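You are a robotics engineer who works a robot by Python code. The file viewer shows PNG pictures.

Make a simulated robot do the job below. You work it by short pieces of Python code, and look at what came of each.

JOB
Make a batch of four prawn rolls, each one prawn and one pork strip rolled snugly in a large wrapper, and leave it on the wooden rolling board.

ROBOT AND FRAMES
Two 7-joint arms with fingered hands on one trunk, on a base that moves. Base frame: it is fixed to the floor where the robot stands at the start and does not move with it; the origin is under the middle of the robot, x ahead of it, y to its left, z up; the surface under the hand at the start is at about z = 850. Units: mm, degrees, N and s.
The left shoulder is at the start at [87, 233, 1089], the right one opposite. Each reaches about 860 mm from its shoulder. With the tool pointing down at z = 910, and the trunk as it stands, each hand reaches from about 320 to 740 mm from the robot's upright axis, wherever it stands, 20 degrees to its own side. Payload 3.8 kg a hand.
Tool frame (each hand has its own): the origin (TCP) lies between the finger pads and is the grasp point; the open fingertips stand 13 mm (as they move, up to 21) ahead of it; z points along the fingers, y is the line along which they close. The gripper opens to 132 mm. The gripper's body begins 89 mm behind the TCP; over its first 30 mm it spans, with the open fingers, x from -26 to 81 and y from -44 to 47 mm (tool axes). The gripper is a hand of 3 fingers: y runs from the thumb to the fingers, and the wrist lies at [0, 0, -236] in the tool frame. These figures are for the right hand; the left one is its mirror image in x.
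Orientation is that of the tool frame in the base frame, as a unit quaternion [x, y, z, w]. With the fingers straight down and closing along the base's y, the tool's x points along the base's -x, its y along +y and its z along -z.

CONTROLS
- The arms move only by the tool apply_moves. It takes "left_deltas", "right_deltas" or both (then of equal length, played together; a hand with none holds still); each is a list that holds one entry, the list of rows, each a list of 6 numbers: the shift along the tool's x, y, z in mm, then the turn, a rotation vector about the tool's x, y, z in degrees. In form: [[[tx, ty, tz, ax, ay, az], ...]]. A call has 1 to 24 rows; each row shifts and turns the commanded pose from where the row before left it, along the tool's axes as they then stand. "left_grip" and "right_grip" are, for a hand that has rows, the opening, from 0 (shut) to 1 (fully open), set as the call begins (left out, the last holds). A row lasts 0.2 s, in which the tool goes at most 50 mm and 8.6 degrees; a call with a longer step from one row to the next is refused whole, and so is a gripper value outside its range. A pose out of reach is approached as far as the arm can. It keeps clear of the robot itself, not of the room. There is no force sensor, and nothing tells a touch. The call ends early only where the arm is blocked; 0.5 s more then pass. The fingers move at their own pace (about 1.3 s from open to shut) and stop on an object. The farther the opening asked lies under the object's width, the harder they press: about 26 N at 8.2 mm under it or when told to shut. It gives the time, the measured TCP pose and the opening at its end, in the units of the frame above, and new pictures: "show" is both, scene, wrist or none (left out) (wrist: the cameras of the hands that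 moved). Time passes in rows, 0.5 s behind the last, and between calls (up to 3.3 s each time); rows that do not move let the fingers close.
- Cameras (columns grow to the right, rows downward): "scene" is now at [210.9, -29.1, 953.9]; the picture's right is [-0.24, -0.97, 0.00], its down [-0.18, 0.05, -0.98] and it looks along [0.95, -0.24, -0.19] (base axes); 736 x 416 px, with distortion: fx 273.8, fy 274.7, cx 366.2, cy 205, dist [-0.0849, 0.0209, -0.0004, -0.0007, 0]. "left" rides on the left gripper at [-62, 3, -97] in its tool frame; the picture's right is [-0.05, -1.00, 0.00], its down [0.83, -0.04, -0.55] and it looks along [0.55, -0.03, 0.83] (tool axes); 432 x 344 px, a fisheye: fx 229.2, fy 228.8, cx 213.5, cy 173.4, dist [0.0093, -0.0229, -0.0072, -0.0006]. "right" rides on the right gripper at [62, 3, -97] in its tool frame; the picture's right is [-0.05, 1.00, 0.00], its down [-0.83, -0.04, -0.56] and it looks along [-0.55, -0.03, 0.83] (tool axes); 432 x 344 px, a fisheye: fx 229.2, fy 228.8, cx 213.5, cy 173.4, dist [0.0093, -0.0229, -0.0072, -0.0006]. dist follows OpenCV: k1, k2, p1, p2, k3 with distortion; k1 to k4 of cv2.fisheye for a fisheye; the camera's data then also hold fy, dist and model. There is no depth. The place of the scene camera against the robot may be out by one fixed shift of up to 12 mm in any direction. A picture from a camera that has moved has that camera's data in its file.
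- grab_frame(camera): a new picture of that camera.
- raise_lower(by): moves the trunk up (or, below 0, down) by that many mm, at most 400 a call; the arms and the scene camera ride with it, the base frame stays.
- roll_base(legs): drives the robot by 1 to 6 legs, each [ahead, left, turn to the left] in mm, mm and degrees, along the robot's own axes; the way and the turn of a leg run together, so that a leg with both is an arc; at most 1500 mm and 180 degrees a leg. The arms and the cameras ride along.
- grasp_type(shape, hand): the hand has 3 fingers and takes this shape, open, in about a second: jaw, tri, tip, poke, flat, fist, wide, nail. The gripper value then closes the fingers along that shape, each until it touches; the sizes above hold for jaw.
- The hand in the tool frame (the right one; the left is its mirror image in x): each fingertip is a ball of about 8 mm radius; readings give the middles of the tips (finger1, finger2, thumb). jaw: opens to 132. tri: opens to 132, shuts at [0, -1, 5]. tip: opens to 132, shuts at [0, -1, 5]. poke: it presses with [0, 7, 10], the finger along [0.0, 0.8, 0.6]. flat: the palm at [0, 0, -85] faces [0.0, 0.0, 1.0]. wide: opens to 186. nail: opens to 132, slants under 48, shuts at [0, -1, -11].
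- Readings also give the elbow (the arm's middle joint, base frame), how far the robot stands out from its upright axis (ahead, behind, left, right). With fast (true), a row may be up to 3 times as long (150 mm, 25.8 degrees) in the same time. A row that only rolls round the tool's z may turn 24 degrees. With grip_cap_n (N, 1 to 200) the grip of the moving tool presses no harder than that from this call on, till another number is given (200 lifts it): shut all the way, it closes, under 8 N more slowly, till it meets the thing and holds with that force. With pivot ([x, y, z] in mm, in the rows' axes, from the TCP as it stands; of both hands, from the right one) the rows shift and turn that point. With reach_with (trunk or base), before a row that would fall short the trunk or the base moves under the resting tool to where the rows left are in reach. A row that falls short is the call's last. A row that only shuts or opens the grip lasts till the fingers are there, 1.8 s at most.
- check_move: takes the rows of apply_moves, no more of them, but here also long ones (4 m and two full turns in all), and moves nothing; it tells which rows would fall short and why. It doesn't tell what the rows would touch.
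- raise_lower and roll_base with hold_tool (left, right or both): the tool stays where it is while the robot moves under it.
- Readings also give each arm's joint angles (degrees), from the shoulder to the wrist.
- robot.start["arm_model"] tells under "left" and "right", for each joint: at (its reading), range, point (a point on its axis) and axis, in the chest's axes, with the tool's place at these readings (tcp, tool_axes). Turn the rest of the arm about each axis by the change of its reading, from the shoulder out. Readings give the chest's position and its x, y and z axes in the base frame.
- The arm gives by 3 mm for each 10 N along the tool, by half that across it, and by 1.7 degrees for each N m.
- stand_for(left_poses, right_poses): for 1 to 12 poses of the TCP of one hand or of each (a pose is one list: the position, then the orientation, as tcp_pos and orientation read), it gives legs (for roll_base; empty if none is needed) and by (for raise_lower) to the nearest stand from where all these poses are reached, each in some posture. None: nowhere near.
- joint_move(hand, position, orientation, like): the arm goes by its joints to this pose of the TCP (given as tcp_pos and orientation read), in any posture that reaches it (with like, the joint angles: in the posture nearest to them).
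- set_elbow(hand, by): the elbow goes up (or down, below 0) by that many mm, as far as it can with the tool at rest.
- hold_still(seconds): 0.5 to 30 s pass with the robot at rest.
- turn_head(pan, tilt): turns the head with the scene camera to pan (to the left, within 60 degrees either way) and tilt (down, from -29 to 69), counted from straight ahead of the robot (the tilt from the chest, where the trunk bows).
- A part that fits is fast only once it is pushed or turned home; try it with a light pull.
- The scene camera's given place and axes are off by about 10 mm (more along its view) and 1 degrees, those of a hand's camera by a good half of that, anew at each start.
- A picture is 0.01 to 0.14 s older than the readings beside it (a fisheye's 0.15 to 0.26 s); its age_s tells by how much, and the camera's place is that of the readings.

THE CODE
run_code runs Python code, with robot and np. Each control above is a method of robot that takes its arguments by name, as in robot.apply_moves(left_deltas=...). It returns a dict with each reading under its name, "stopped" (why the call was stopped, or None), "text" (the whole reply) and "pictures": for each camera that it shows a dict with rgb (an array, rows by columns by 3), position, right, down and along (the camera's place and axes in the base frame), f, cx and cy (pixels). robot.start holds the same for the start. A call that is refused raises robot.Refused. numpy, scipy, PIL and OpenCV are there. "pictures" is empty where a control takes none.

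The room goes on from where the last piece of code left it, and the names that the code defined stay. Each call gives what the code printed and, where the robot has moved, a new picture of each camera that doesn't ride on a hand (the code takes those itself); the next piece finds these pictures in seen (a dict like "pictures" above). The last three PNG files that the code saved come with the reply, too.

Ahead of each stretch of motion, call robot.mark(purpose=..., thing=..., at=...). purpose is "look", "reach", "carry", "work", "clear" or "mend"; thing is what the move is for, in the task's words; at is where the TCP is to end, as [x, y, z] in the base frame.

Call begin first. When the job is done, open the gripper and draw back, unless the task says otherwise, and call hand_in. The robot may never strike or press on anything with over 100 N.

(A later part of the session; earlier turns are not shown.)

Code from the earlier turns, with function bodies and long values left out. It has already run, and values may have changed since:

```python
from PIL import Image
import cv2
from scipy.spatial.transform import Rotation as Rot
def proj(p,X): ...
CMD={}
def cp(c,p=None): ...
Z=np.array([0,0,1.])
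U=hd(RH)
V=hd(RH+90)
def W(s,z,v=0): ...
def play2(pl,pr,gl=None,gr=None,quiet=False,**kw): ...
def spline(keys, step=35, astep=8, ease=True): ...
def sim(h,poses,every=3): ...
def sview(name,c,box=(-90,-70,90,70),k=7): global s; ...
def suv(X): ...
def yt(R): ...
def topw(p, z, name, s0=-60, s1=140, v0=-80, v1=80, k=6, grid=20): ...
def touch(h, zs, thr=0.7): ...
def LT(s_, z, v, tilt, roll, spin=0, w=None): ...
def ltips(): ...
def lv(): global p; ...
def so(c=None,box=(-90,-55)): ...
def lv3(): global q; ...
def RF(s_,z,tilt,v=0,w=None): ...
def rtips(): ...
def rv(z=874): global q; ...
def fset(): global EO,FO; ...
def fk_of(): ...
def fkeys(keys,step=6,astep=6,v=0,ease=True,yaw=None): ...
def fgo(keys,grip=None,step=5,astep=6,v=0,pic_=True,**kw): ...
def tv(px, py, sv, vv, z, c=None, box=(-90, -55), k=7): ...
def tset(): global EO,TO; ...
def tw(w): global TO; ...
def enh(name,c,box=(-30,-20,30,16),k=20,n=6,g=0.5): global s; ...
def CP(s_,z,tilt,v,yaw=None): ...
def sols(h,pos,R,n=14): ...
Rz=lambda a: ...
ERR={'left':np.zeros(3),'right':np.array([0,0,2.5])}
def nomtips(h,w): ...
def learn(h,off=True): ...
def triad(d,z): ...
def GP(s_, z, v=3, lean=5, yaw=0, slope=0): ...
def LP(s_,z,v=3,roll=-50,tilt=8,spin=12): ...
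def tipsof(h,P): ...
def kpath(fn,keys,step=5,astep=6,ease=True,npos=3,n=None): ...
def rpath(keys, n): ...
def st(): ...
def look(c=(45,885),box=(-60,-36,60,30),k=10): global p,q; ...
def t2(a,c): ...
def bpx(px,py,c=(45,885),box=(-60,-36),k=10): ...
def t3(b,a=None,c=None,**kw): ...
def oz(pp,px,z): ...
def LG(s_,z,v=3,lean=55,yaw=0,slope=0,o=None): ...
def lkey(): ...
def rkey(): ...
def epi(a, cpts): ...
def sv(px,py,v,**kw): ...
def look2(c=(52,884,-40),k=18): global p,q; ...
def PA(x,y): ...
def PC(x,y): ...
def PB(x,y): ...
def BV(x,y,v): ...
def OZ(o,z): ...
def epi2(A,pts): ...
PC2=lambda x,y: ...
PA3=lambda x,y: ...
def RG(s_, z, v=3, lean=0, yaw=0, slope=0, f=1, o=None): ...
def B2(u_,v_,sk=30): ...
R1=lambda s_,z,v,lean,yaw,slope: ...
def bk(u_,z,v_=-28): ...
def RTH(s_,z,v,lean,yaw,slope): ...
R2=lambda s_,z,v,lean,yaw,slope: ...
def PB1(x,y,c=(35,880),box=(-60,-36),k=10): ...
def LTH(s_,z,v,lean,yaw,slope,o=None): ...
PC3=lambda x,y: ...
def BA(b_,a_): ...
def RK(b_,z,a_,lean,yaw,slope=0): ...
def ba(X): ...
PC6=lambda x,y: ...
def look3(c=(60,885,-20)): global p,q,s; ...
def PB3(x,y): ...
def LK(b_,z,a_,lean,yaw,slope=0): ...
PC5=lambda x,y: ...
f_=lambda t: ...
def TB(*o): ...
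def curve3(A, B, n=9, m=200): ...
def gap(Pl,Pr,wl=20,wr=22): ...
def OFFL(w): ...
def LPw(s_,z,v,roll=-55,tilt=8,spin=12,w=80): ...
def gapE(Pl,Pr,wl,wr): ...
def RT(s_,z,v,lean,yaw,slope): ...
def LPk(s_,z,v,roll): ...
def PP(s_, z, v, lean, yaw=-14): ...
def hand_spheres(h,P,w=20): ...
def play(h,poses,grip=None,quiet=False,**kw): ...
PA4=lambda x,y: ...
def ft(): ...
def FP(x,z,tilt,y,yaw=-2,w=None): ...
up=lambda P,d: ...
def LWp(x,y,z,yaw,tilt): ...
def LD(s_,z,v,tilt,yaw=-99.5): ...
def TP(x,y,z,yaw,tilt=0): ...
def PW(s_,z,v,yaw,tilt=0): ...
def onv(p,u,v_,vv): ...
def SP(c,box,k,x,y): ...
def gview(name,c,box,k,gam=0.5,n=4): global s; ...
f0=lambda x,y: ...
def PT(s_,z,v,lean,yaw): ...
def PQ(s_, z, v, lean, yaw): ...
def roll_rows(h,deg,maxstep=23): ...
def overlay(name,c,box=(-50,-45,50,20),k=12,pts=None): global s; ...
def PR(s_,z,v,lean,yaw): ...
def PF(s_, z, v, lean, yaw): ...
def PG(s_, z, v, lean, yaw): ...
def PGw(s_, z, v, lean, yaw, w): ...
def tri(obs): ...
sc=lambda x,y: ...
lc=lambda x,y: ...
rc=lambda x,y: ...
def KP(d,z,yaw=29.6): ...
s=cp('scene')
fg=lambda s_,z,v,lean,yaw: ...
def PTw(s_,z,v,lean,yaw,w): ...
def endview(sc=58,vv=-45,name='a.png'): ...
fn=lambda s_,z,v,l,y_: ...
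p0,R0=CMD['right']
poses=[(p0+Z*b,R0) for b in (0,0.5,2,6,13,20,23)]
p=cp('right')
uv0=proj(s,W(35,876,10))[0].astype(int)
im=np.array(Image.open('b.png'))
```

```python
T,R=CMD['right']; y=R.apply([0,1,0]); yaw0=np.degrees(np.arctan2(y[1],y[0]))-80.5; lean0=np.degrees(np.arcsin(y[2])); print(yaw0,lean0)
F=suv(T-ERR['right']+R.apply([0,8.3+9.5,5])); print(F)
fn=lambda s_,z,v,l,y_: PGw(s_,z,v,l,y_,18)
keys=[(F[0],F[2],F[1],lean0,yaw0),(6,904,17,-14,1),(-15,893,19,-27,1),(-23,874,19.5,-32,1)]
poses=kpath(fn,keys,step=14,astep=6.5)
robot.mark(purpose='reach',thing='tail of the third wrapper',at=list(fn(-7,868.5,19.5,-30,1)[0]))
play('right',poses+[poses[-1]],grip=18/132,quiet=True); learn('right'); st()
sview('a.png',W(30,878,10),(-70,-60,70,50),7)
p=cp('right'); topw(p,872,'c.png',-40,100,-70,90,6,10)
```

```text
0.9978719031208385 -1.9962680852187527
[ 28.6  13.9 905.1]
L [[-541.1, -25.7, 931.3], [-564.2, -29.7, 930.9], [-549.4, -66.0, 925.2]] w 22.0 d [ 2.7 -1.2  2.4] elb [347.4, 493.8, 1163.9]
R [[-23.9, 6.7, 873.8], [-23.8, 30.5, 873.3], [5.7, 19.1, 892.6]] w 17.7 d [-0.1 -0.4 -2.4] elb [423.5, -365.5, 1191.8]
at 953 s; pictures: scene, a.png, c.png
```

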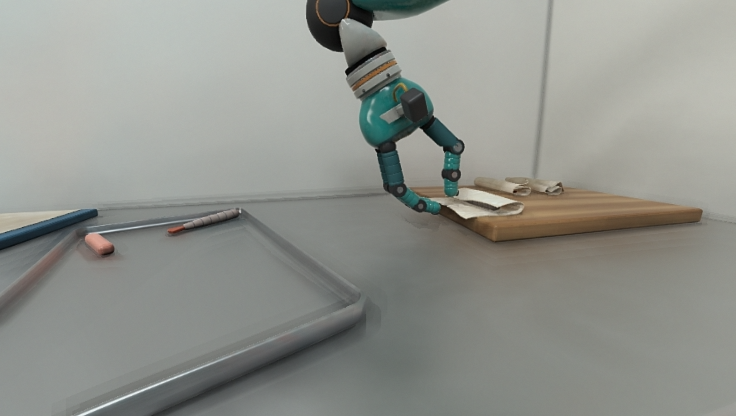

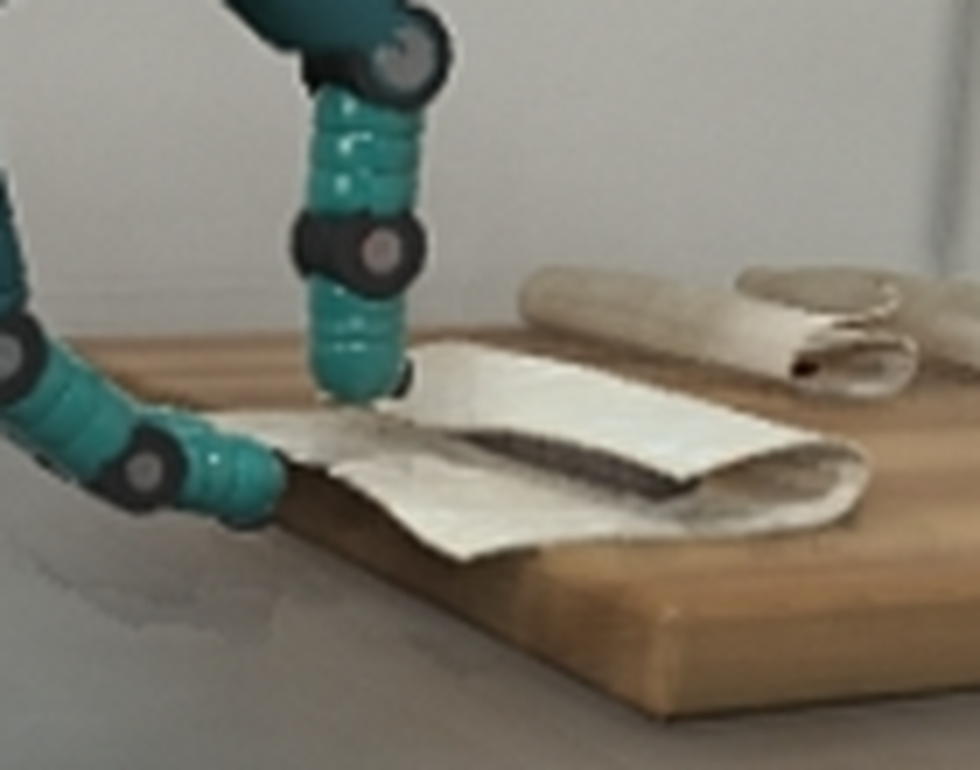

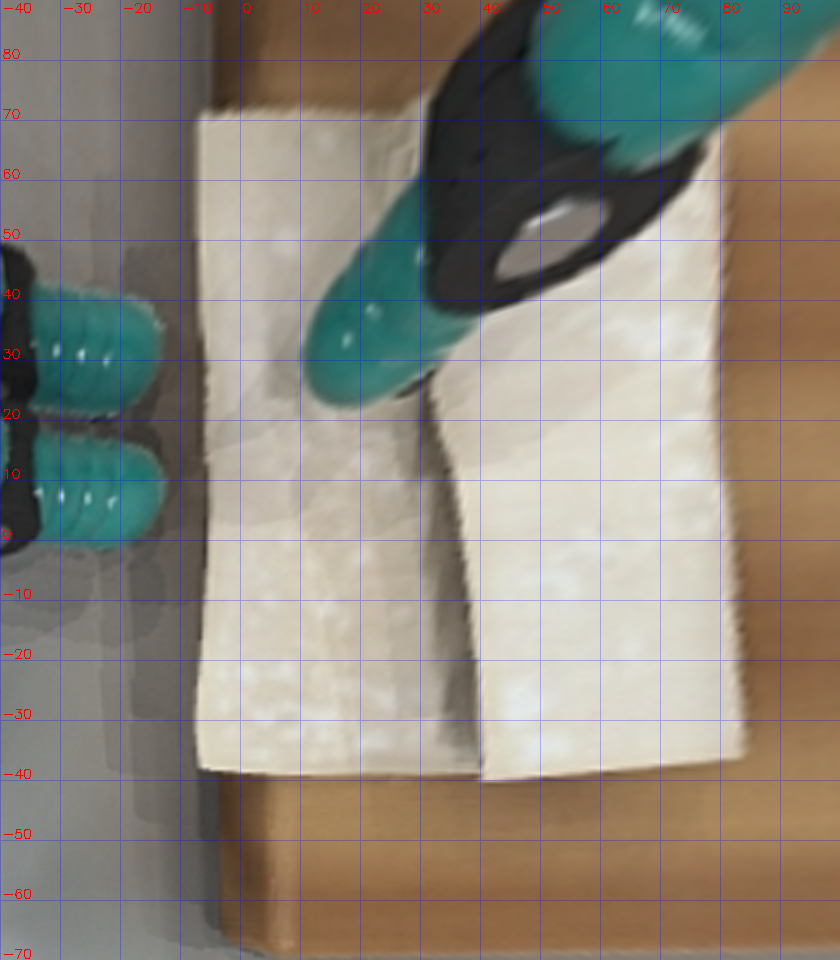

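```python
keys=[(-23.8,873.5,18.6,-32,1),(-21,866.5,18.5,-32,1),(-14,865,18.5,-32,0.5),(-8.5,866.3,18.5,-32,0),(-7.8,869,18.5,-30,0)]
poses=kpath(fn,keys,step=4.5)
play('right',poses,quiet=True); st()
sview('a.png',W(30,878,10),(-70,-60,70,50),7)
p=cp('right'); topw(p,877,'c.png',-40,100,-70,90,6,10)
```

```text
L [[-541.1, -25.8, 931.5], [-564.2, -29.8, 931.1], [-549.4, -66.1, 925.4]] w 22.0 d [ 2.8 -1.2  2.2] elb [347.4, 493.8, 1163.9]
R [[-6.9, 7.8, 870.3], [-6.4, 31.6, 870.0], [23.5, 19.6, 888.3]] w 17.7 d [-1.   1.  -3.1] elb [413.7, -384.1, 1186.8]
at 955 s; pictures: scene, a.png, c.png
```

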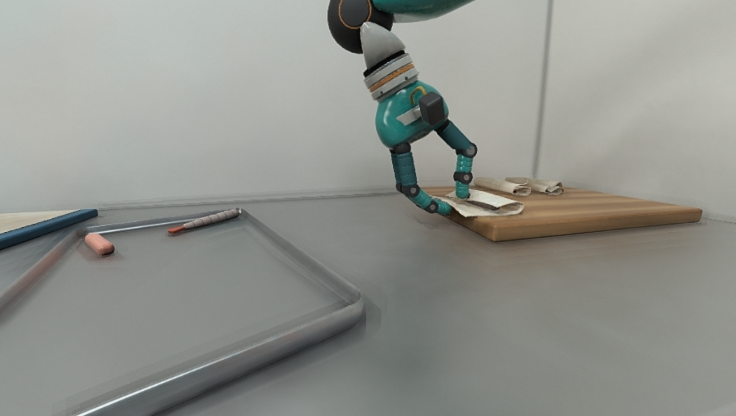

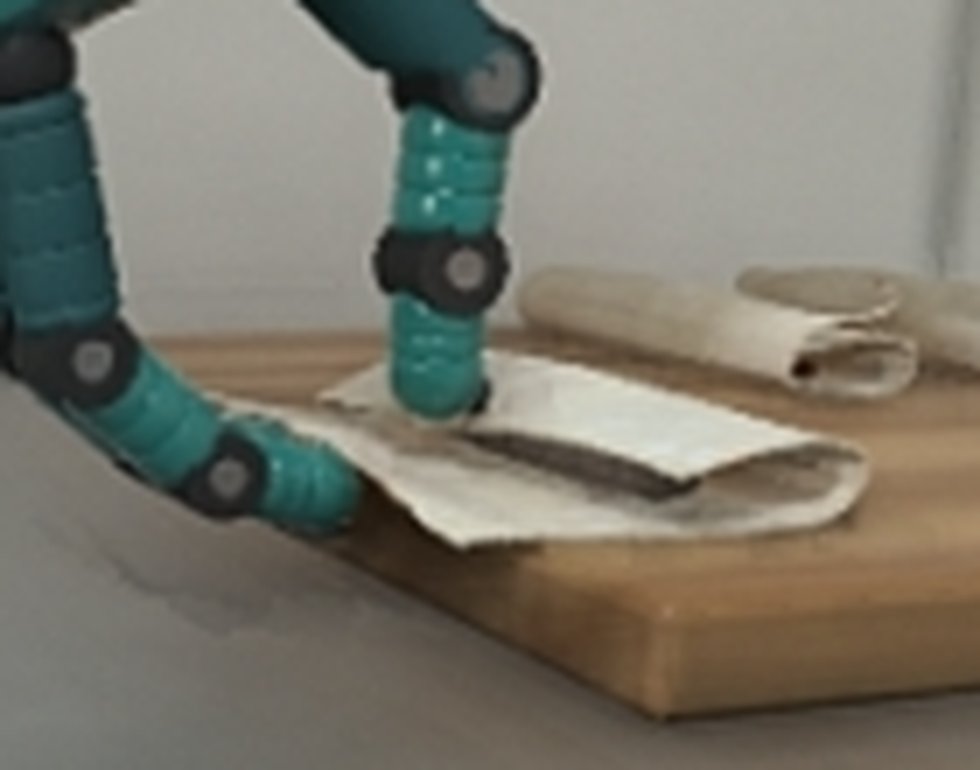

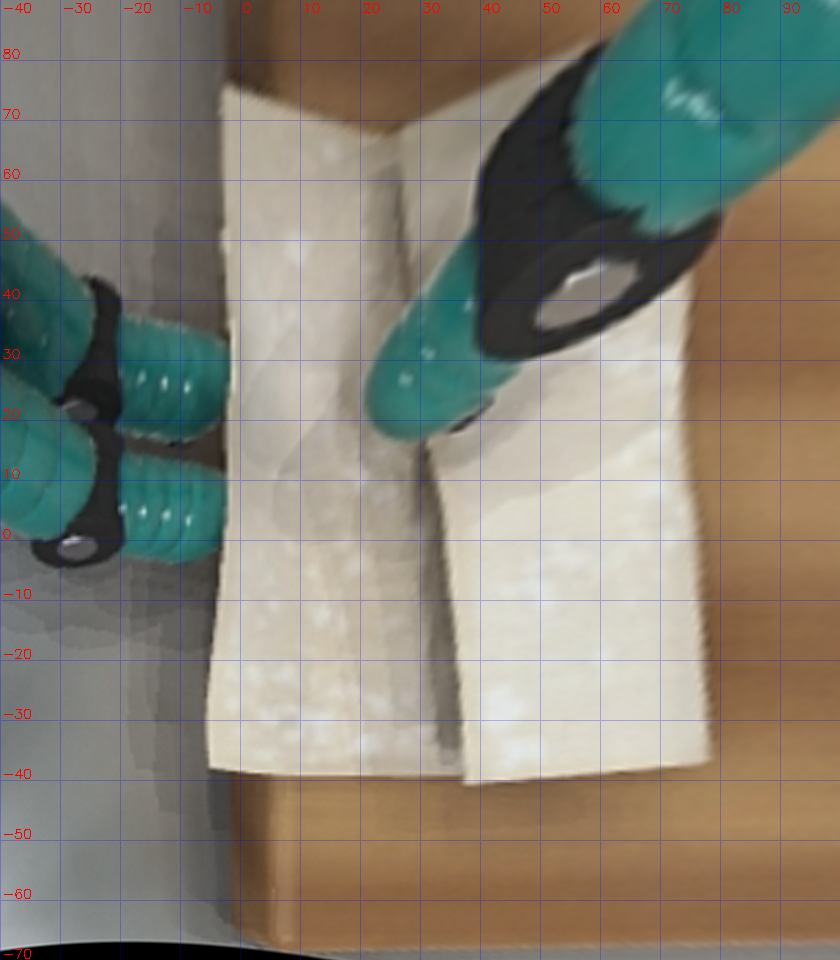

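```python
p0,R0=CMD['right']
play('right',[(p0+U*0.3,R0),(p0+U*0.5,R0),(p0+U*0.5,R0),(p0+U*0.5,R0)],grip=0,grip_cap_n=5,quiet=True); learn('right'); st()
sview('a.png',W(30,878,10),(-60,-50,70,40),8)
p=cp('right'); topw(p,880,'c.png',-40,100,-70,90,6,10)
c_=W(30,878,10); box=(-60,-50,70,40)
```

```text
L [[-541.5, -25.9, 931.3], [-564.6, -29.8, 930.9], [-549.8, -66.2, 925.2]] w 22.0 d [ 2.8 -1.6  2.4] elb [347.4, 493.8, 1163.9]
R [[2.4, 7.7, 874.5], [1.4, 31.1, 873.1], [11.3, 18.9, 880.4]] w 0.1 d [-1.  -1.8 -2.4] elb [411.9, -382.7, 1186.7]
at 957 s; pictures: scene, a.png, c.png
```

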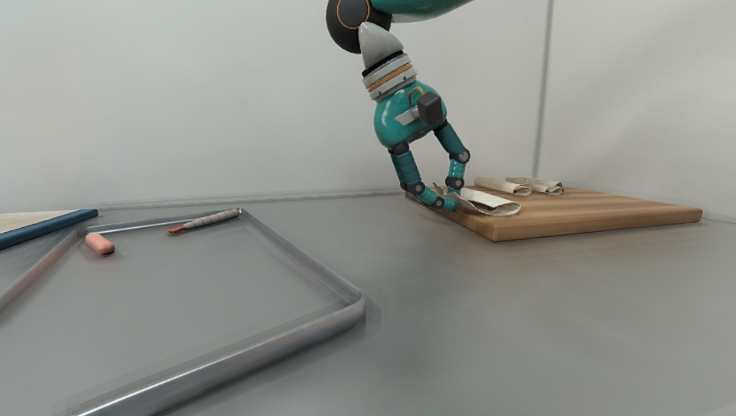

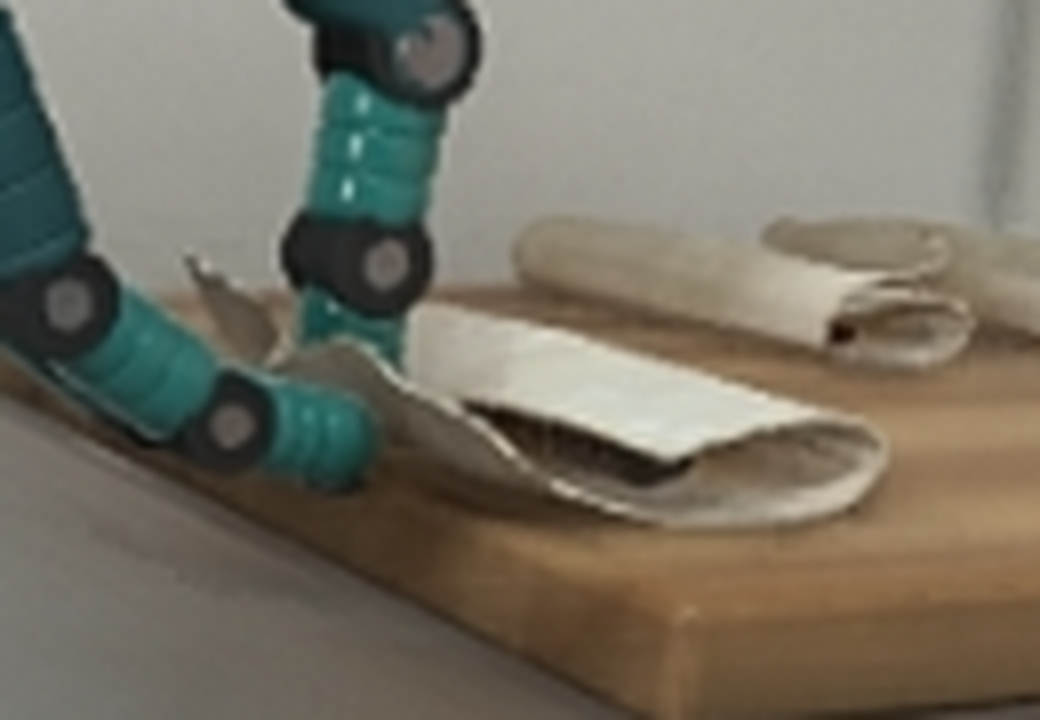

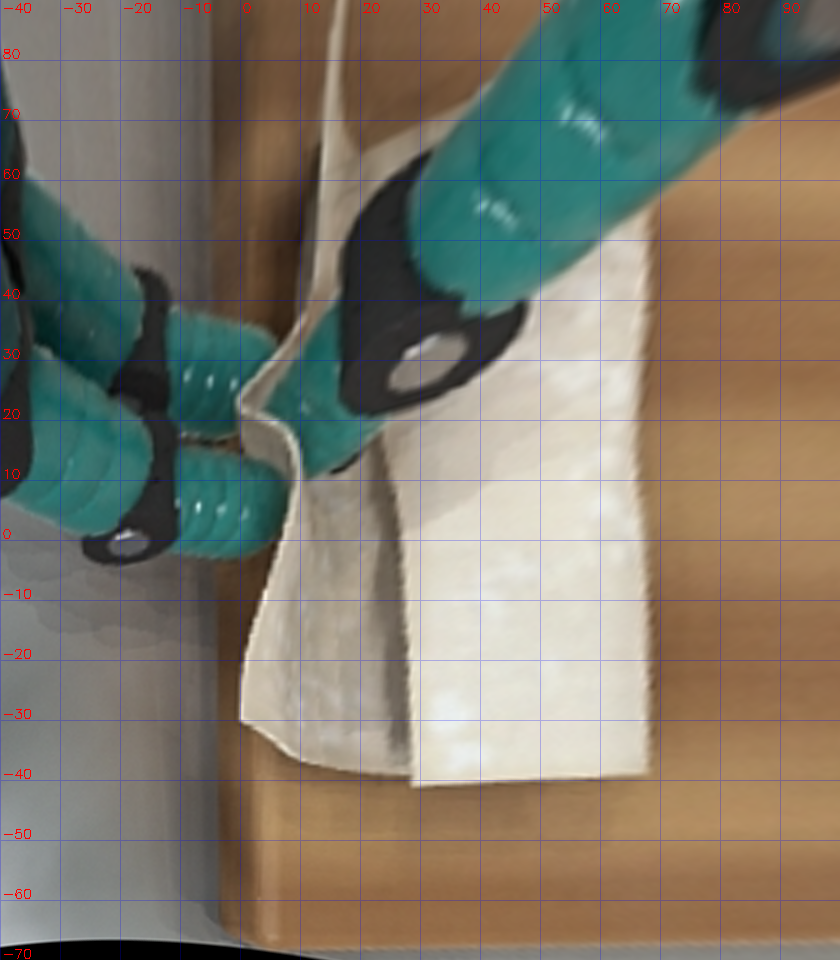

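```python
ERR['right']=np.array([-1.0,-0.3,-2.4])
keys=[(11.3,880.4,19,-30,0),(12,884,19,-23,0),(15,885.3,19,-13,0),(24.5,886,19,-8,0)]
poses=kpath(PT,keys,step=3,astep=4.5)
robot.mark(purpose='work',thing='third wrapper (roll the tail over)',at=list(PT(68,897,19,22,0)[0]))
play('right',poses,quiet=True); st()
endview(45,-38,'a.png')
p=cp('right'); topw(p,882,'c.png',-20,120,-70,90,6,10)
sview('b.png',W(45,878,10),(-60,-55,60,40),8)
```

```text
L [[-541.2, -25.7, 931.4], [-564.3, -29.7, 931.0], [-549.5, -66.0, 925.3]] w 22.0 d [ 2.7 -1.3  2.3] elb [347.5, 493.9, 1164.0]
R [[14.8, 7.0, 883.2], [13.3, 30.4, 882.3], [25.3, 18.2, 885.3]] w 0.1 d [-0.1  0.3 -1.8] elb [358.9, -457.3, 1183.9]
at 961 s; pictures: scene, a.png, c.png, b.png
```

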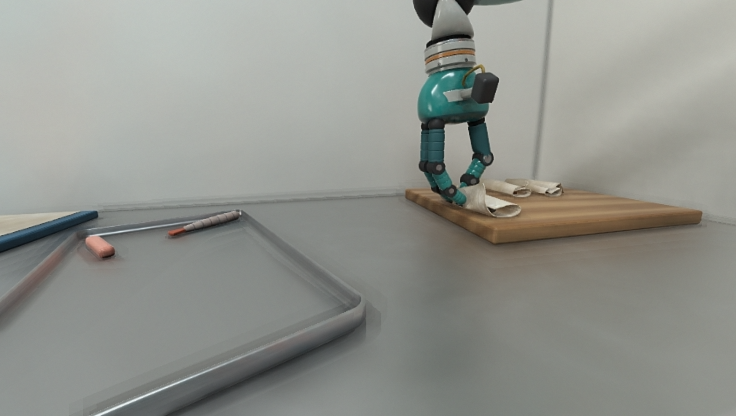

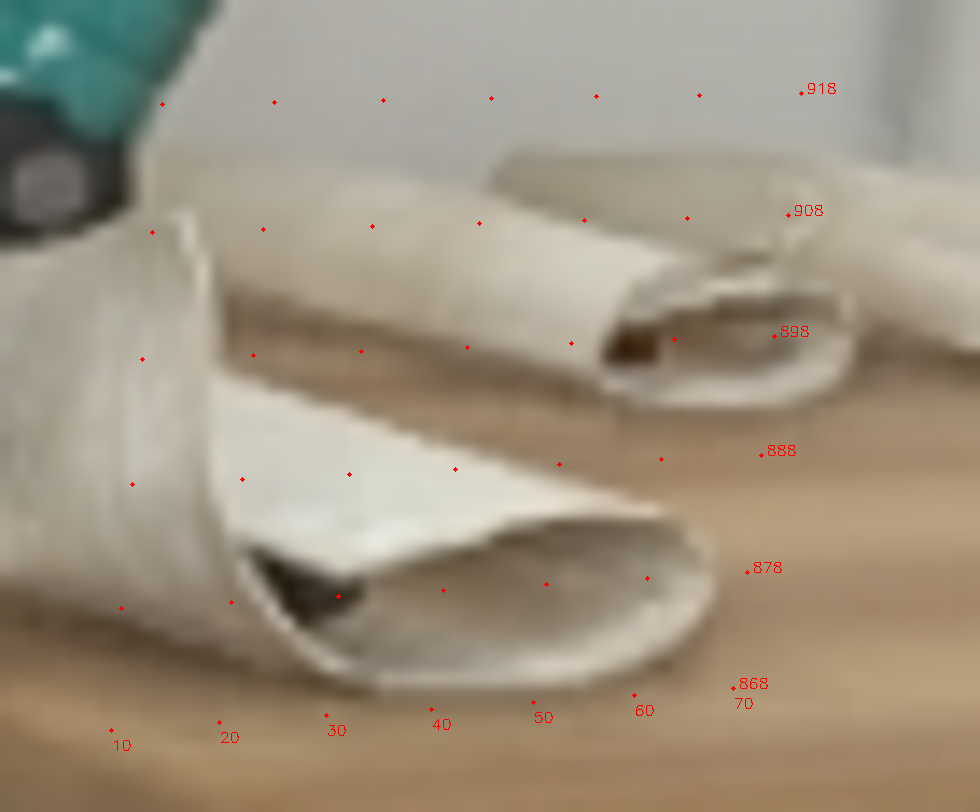

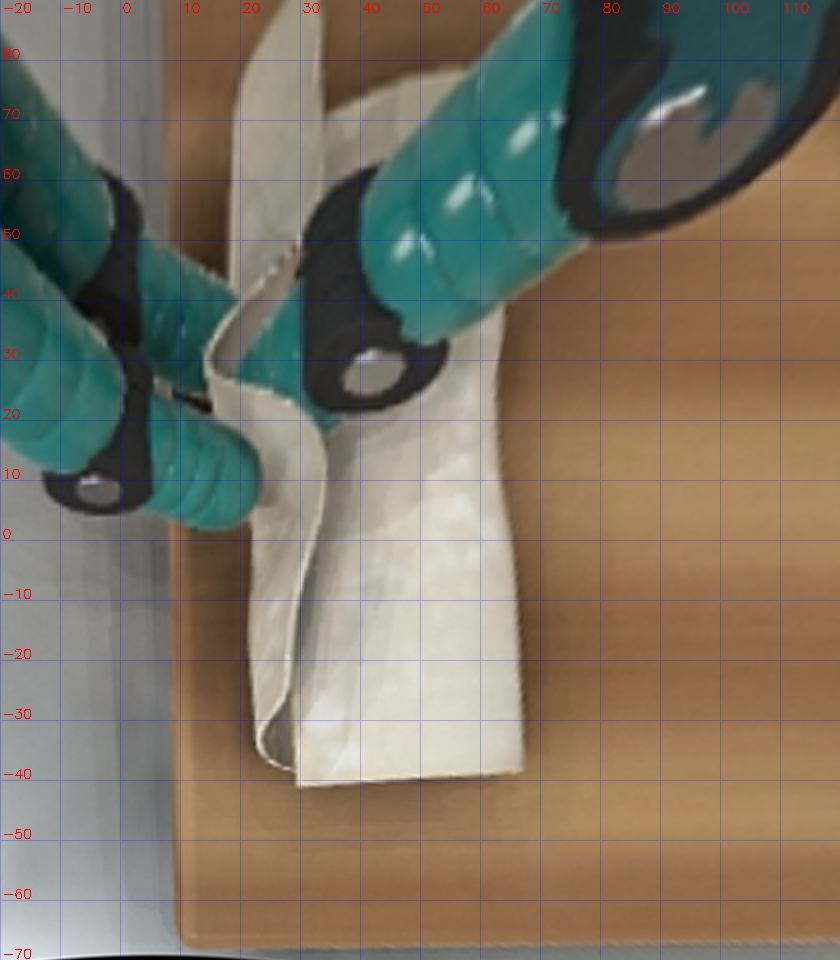

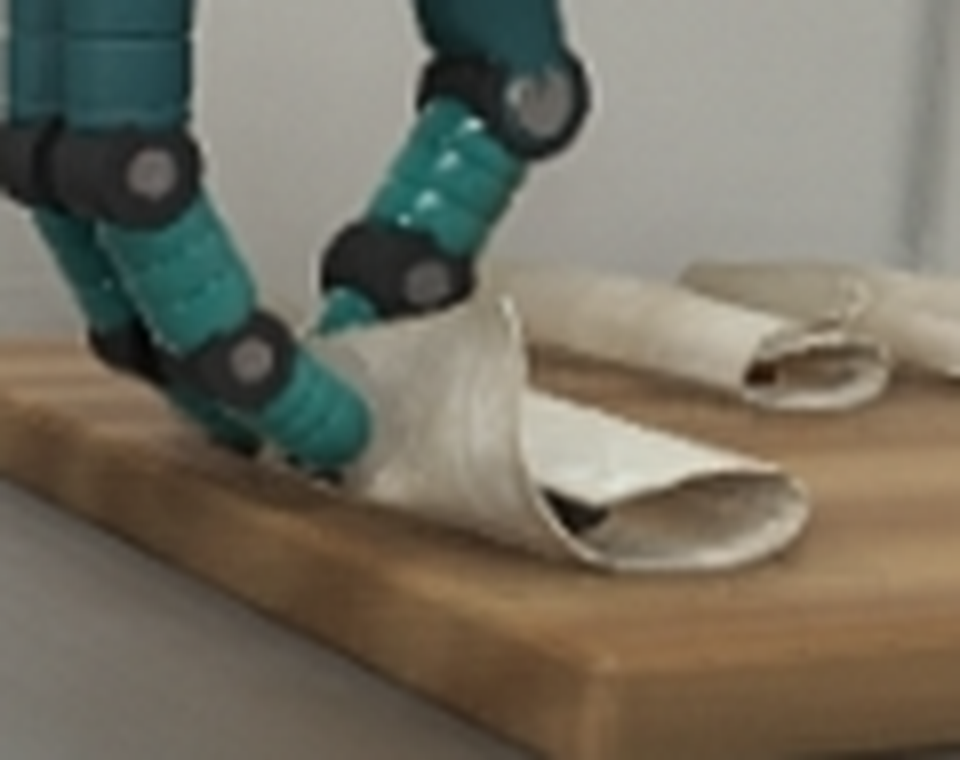

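```python
learn('right',False)
keys=[(25.3,885.3,18.3,-8,0),(29,890.5,18.3,-7,0),(35,894.3,18.3,-4,0),(42,895.5,18.3,2,0),(48,895.5,18.3,8,0)]
poses=kpath(PT,keys,step=3.5,astep=4)
play('right',poses,quiet=True); st()
endview(50,-38,'a.png')
p=cp('right'); topw(p,882,'c.png',-20,120,-70,90,6,10)
sview('b.png',W(50,878,10),(-60,-55,60,40),8)
```

```text
L [[-541.2, -25.7, 931.4], [-564.3, -29.7, 931.0], [-549.5, -66.0, 925.3]] w 22.0 d [ 2.7 -1.3  2.3] elb [347.5, 493.9, 1164.0]
R [[37.1, 9.2, 896.5], [35.4, 32.5, 896.0], [47.7, 20.4, 895.6]] w 0.1 d [-2.2  0.4 -1.9] elb [307.3, -504.5, 1175.5]
at 966 s; pictures: scene, a.png, c.png, b.png
```

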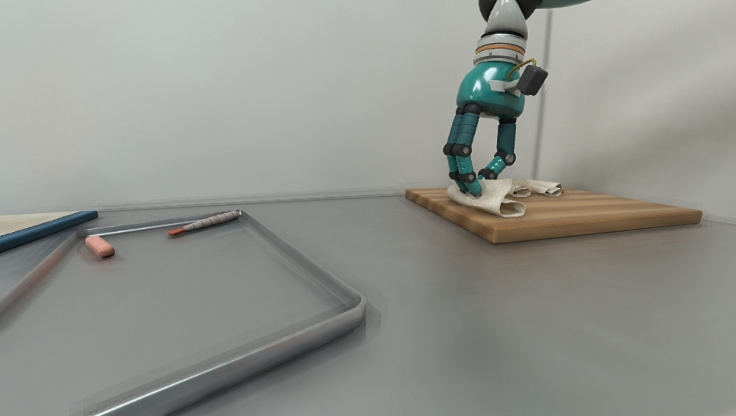

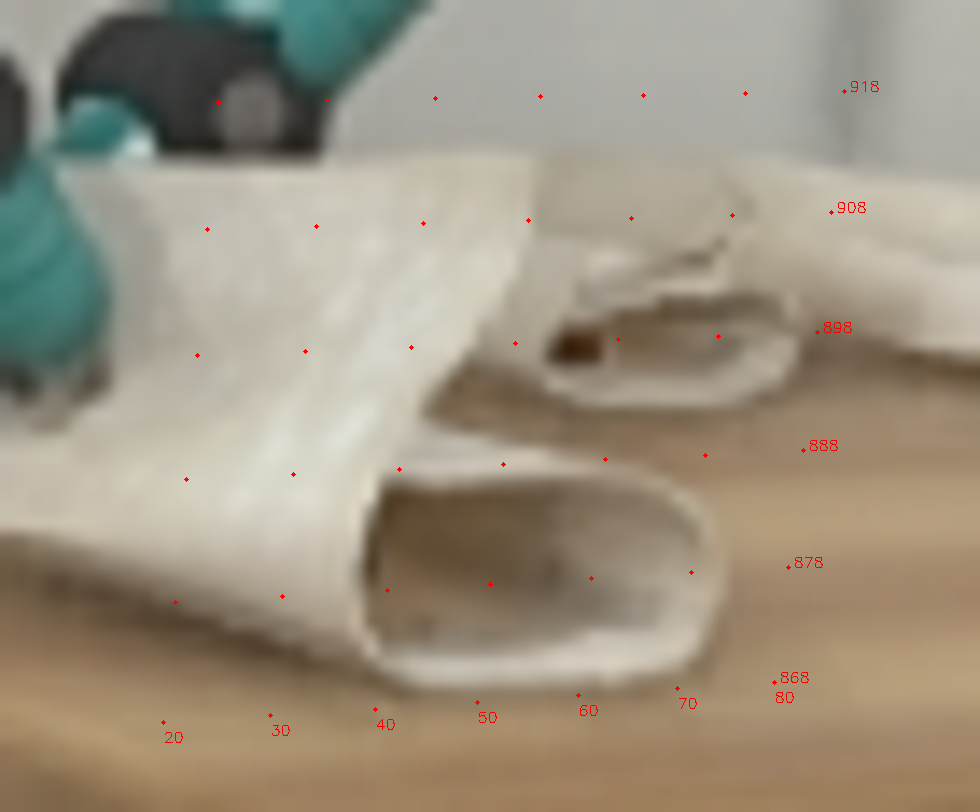

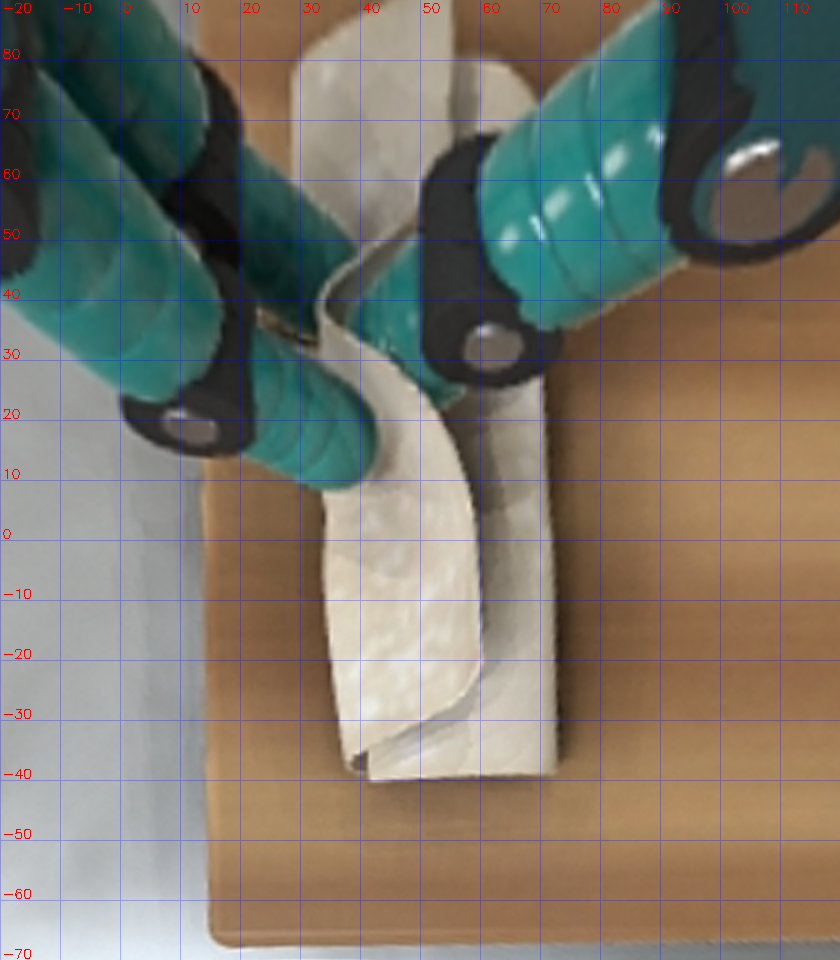

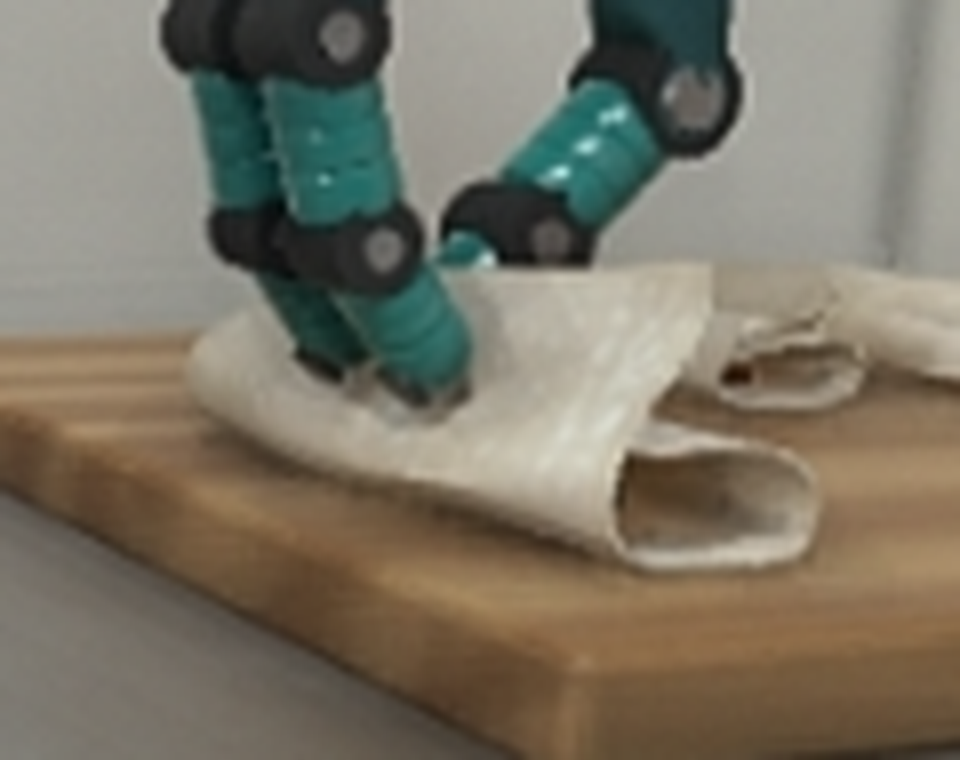

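```python
learn('right',False)
keys=[(47.7,895.6,20,8,0),(49.5,899.5,20,11,-0.5),(56,901.5,20,17,-1)]
poses=kpath(PT,keys,step=3,astep=3)
play('right',poses,quiet=True); st()
endview(55,-38,'a.png')
p=cp('right'); topw(p,882,'c.png',-10,130,-70,90,6,10)
sview('b.png',W(55,878,10),(-60,-55,60,40),8)
```

```text
L [[-541.2, -25.7, 931.3], [-564.3, -29.7, 930.9], [-549.5, -66.0, 925.2]] w 22.0 d [ 2.7 -1.3  2.4] elb [347.5, 493.9, 1164.0]
R [[45.1, 10.4, 905.1], [43.7, 33.7, 904.8], [55.6, 21.4, 902.5]] w 0.1 d [-3.6  0.2 -2.9] elb [285.5, -513.5, 1166.8]
at 973 s; pictures: scene, a.png, c.png, b.png
```

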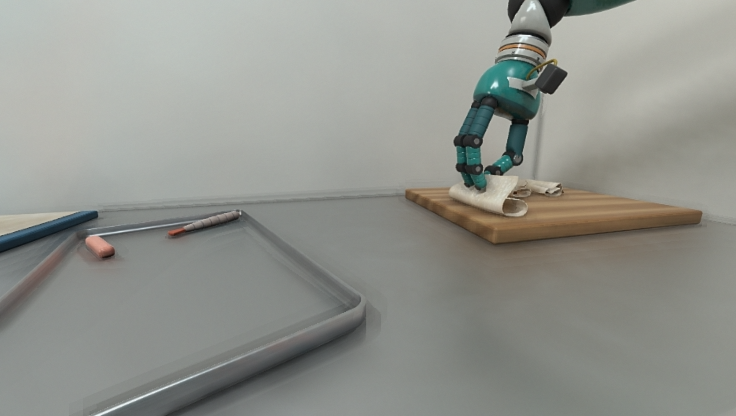

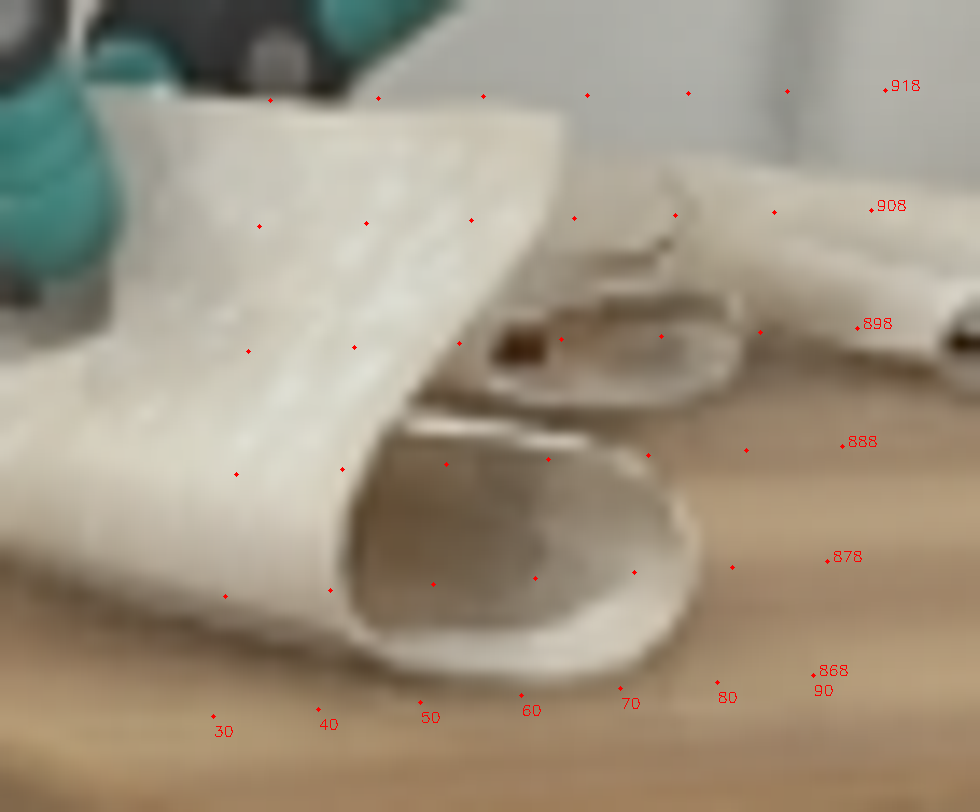

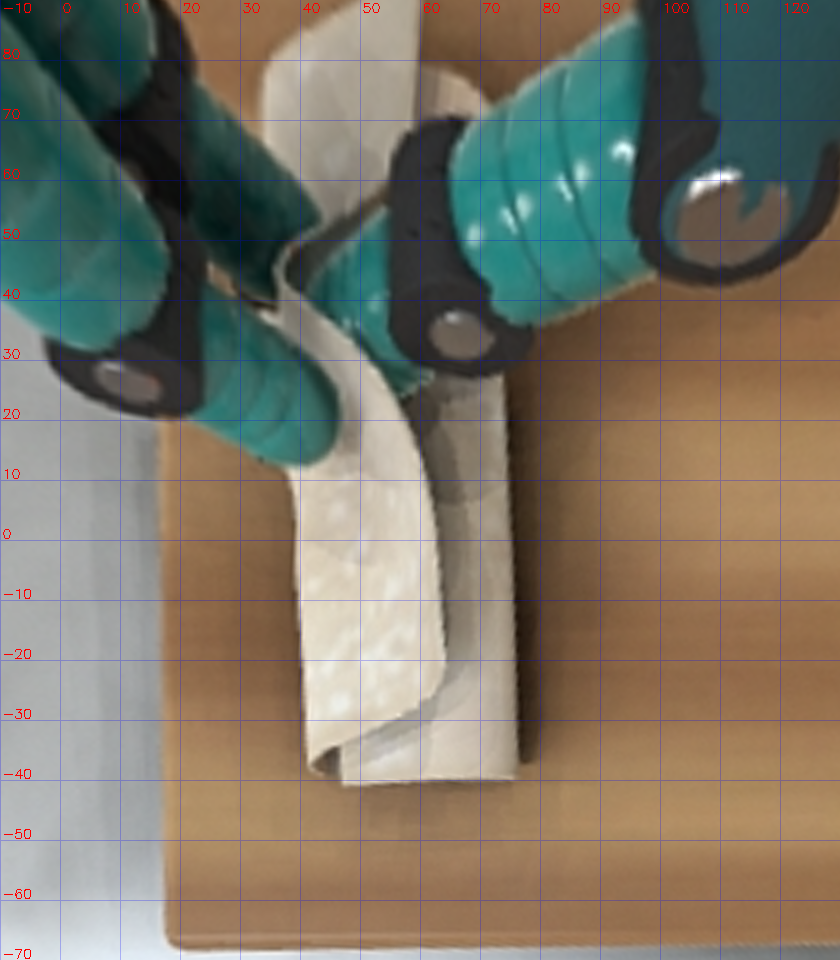

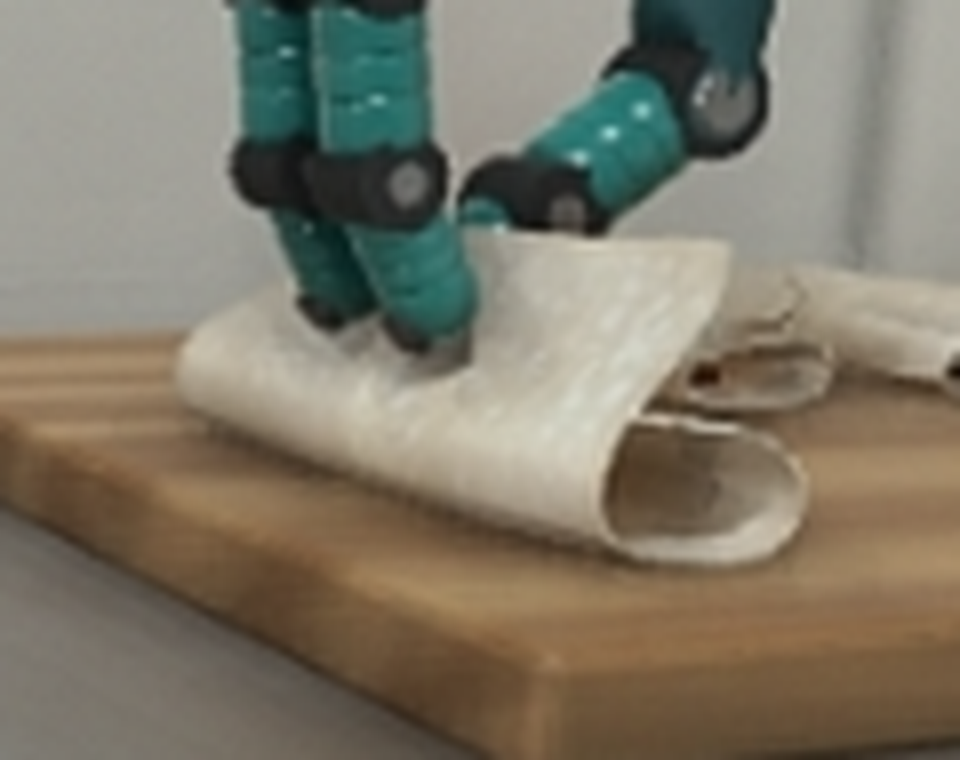

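```python
learn('right',False)
keys=[(55.6,902.5,21,17,-1),(62,901.3,21,20,-0.5),(68,898.3,21,20,0),(71,896,21,19,0.5)]
poses=kpath(PT,keys,step=3,astep=3)
play('right',poses,quiet=True); st()
endview(62,-38,'a.png')
p=cp('right'); topw(p,882,'c.png',-10,130,-70,90,6,10)
sview('b.png',W(62,878,10),(-60,-55,60,40),8)
```

```text
L [[-541.3, -25.7, 931.4], [-564.4, -29.6, 931.0], [-549.6, -65.9, 925.3]] w 22.0 d [ 2.6 -1.4  2.3] elb [347.5, 493.9, 1164.0]
R [[62.4, 6.6, 897.6], [60.3, 29.9, 897.5], [71.3, 18.4, 894.8]] w 0.1 d [-0.2  1.2 -1.6] elb [270.7, -523.9, 1162.6]
at 980 s; pictures: scene, a.png, c.png, b.png
```

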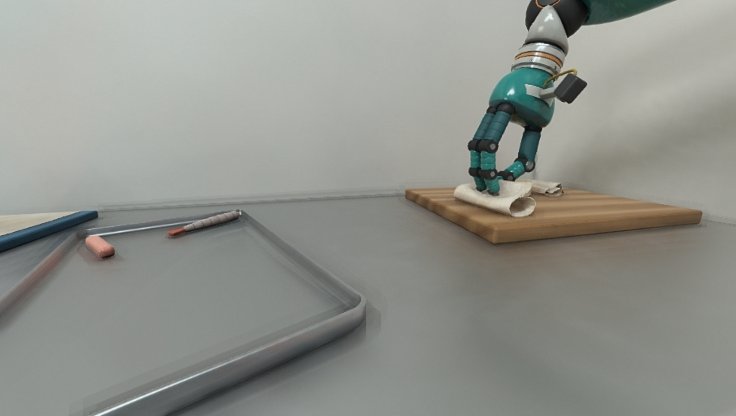

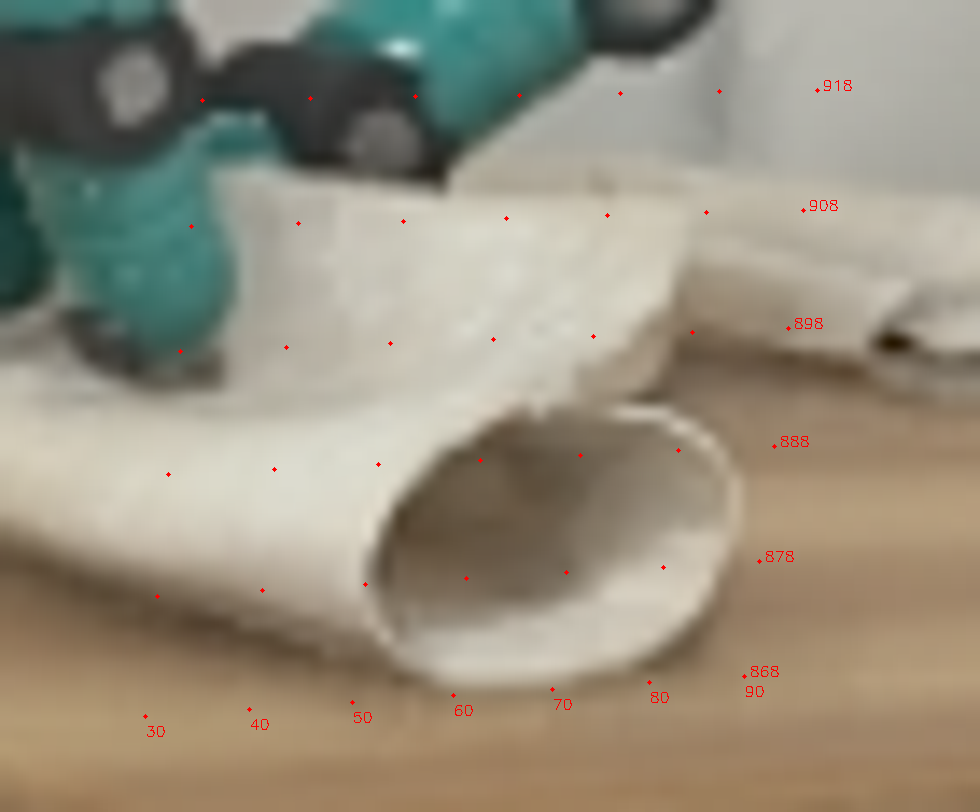

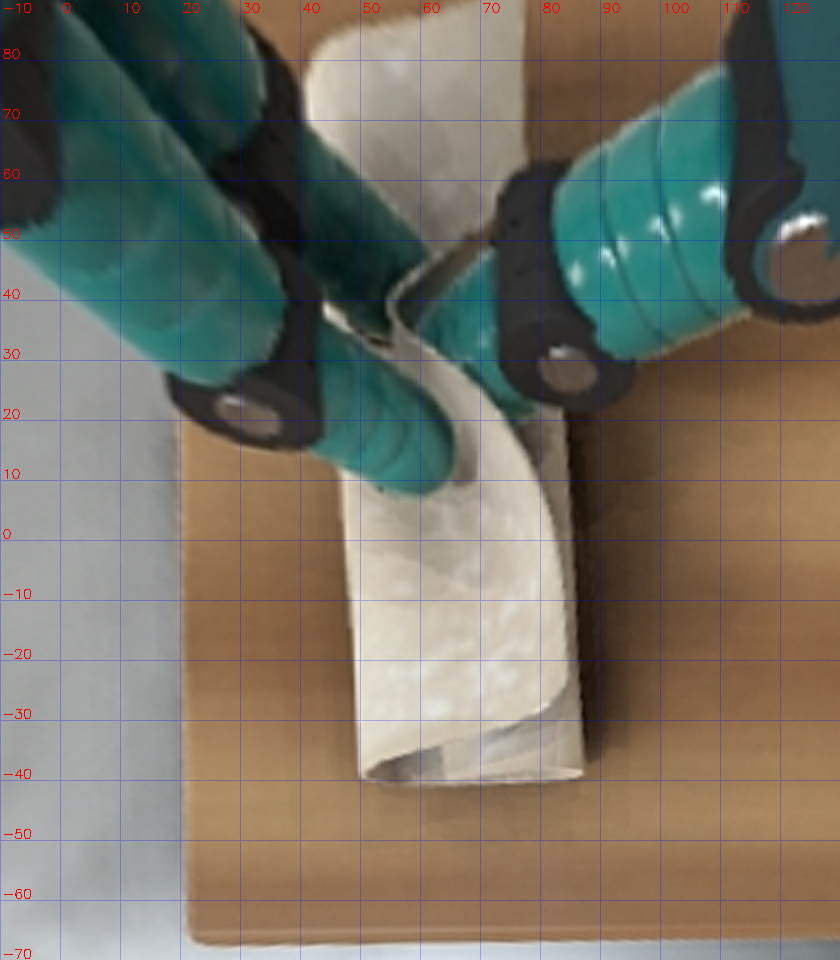

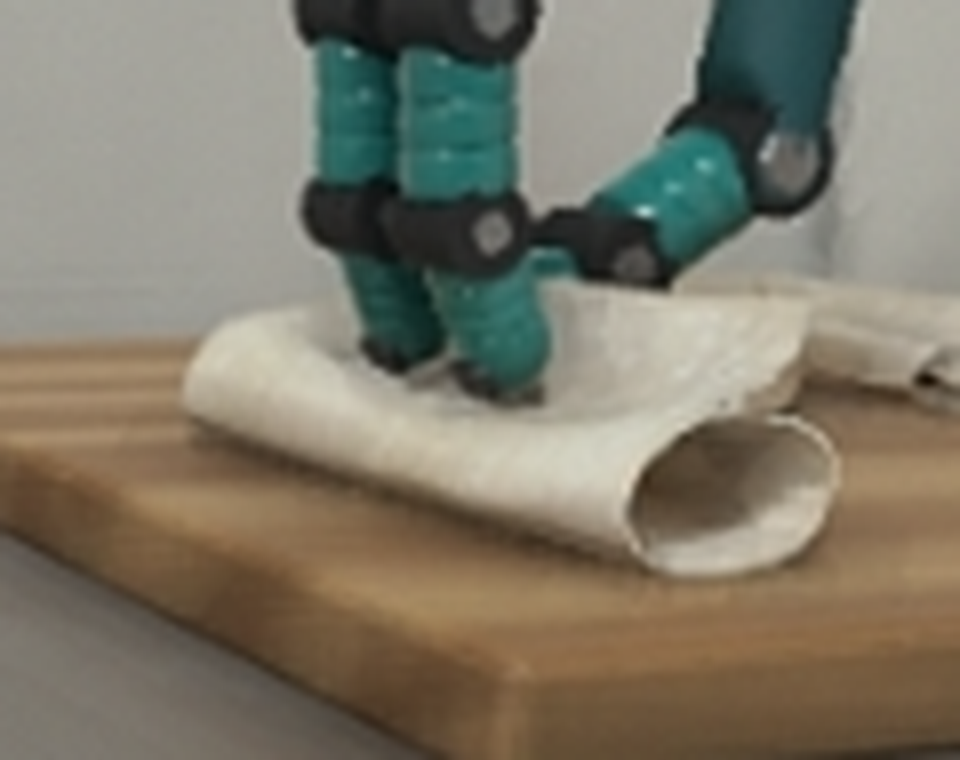

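```python
learn('right')
poses=kpath(PG,[(61.3,897.5,18.3,19,0.5),(60,899,18.3,12,1.5),(59,899.5,18.3,3,3)],step=3,astep=4)
play('right',poses,quiet=True); st()
endview(62,-38,'a.png')
poses=[PGw(60.5,899.3,18.5,2,3,4.5),PGw(63.5,899,18.7,2,3,4.5),PGw(66,898.5,18.9,2,3,4.5)]
play('right',poses,grip=4.5/132,grip_cap_n=200,quiet=True); st()
endview(62,-38,'b.png')
p=cp('right'); topw(p,882,'c.png',-10,130,-70,90,6,10)
```

```text
L [[-541.1, -25.7, 931.4], [-564.2, -29.7, 931.0], [-549.4, -66.0, 925.3]] w 22.0 d [ 2.7 -1.2  2.3] elb [346.9, 492.4, 1166.4]
R [[59.5, 7.0, 900.5], [56.7, 30.2, 899.8], [68.4, 19.2, 900.3]] w 0.1 d [-0.7  0.4 -2.2] elb [306.2, -502.5, 1174.9]
L [[-541.2, -25.6, 931.3], [-564.3, -29.6, 930.9], [-549.5, -65.9, 925.2]] w 22.0 d [ 2.6 -1.3  2.4] elb [346.9, 492.4, 1166.4]
R [[65.5, 7.7, 897.4], [64.5, 32.0, 898.0], [87.6, 21.0, 897.5]] w 4.1 d [-1.4 -0.1 -0.8] elb [302.9, -504.7, 1173.1]
at 987 s; pictures: scene, a.png, b.png, c.png
```

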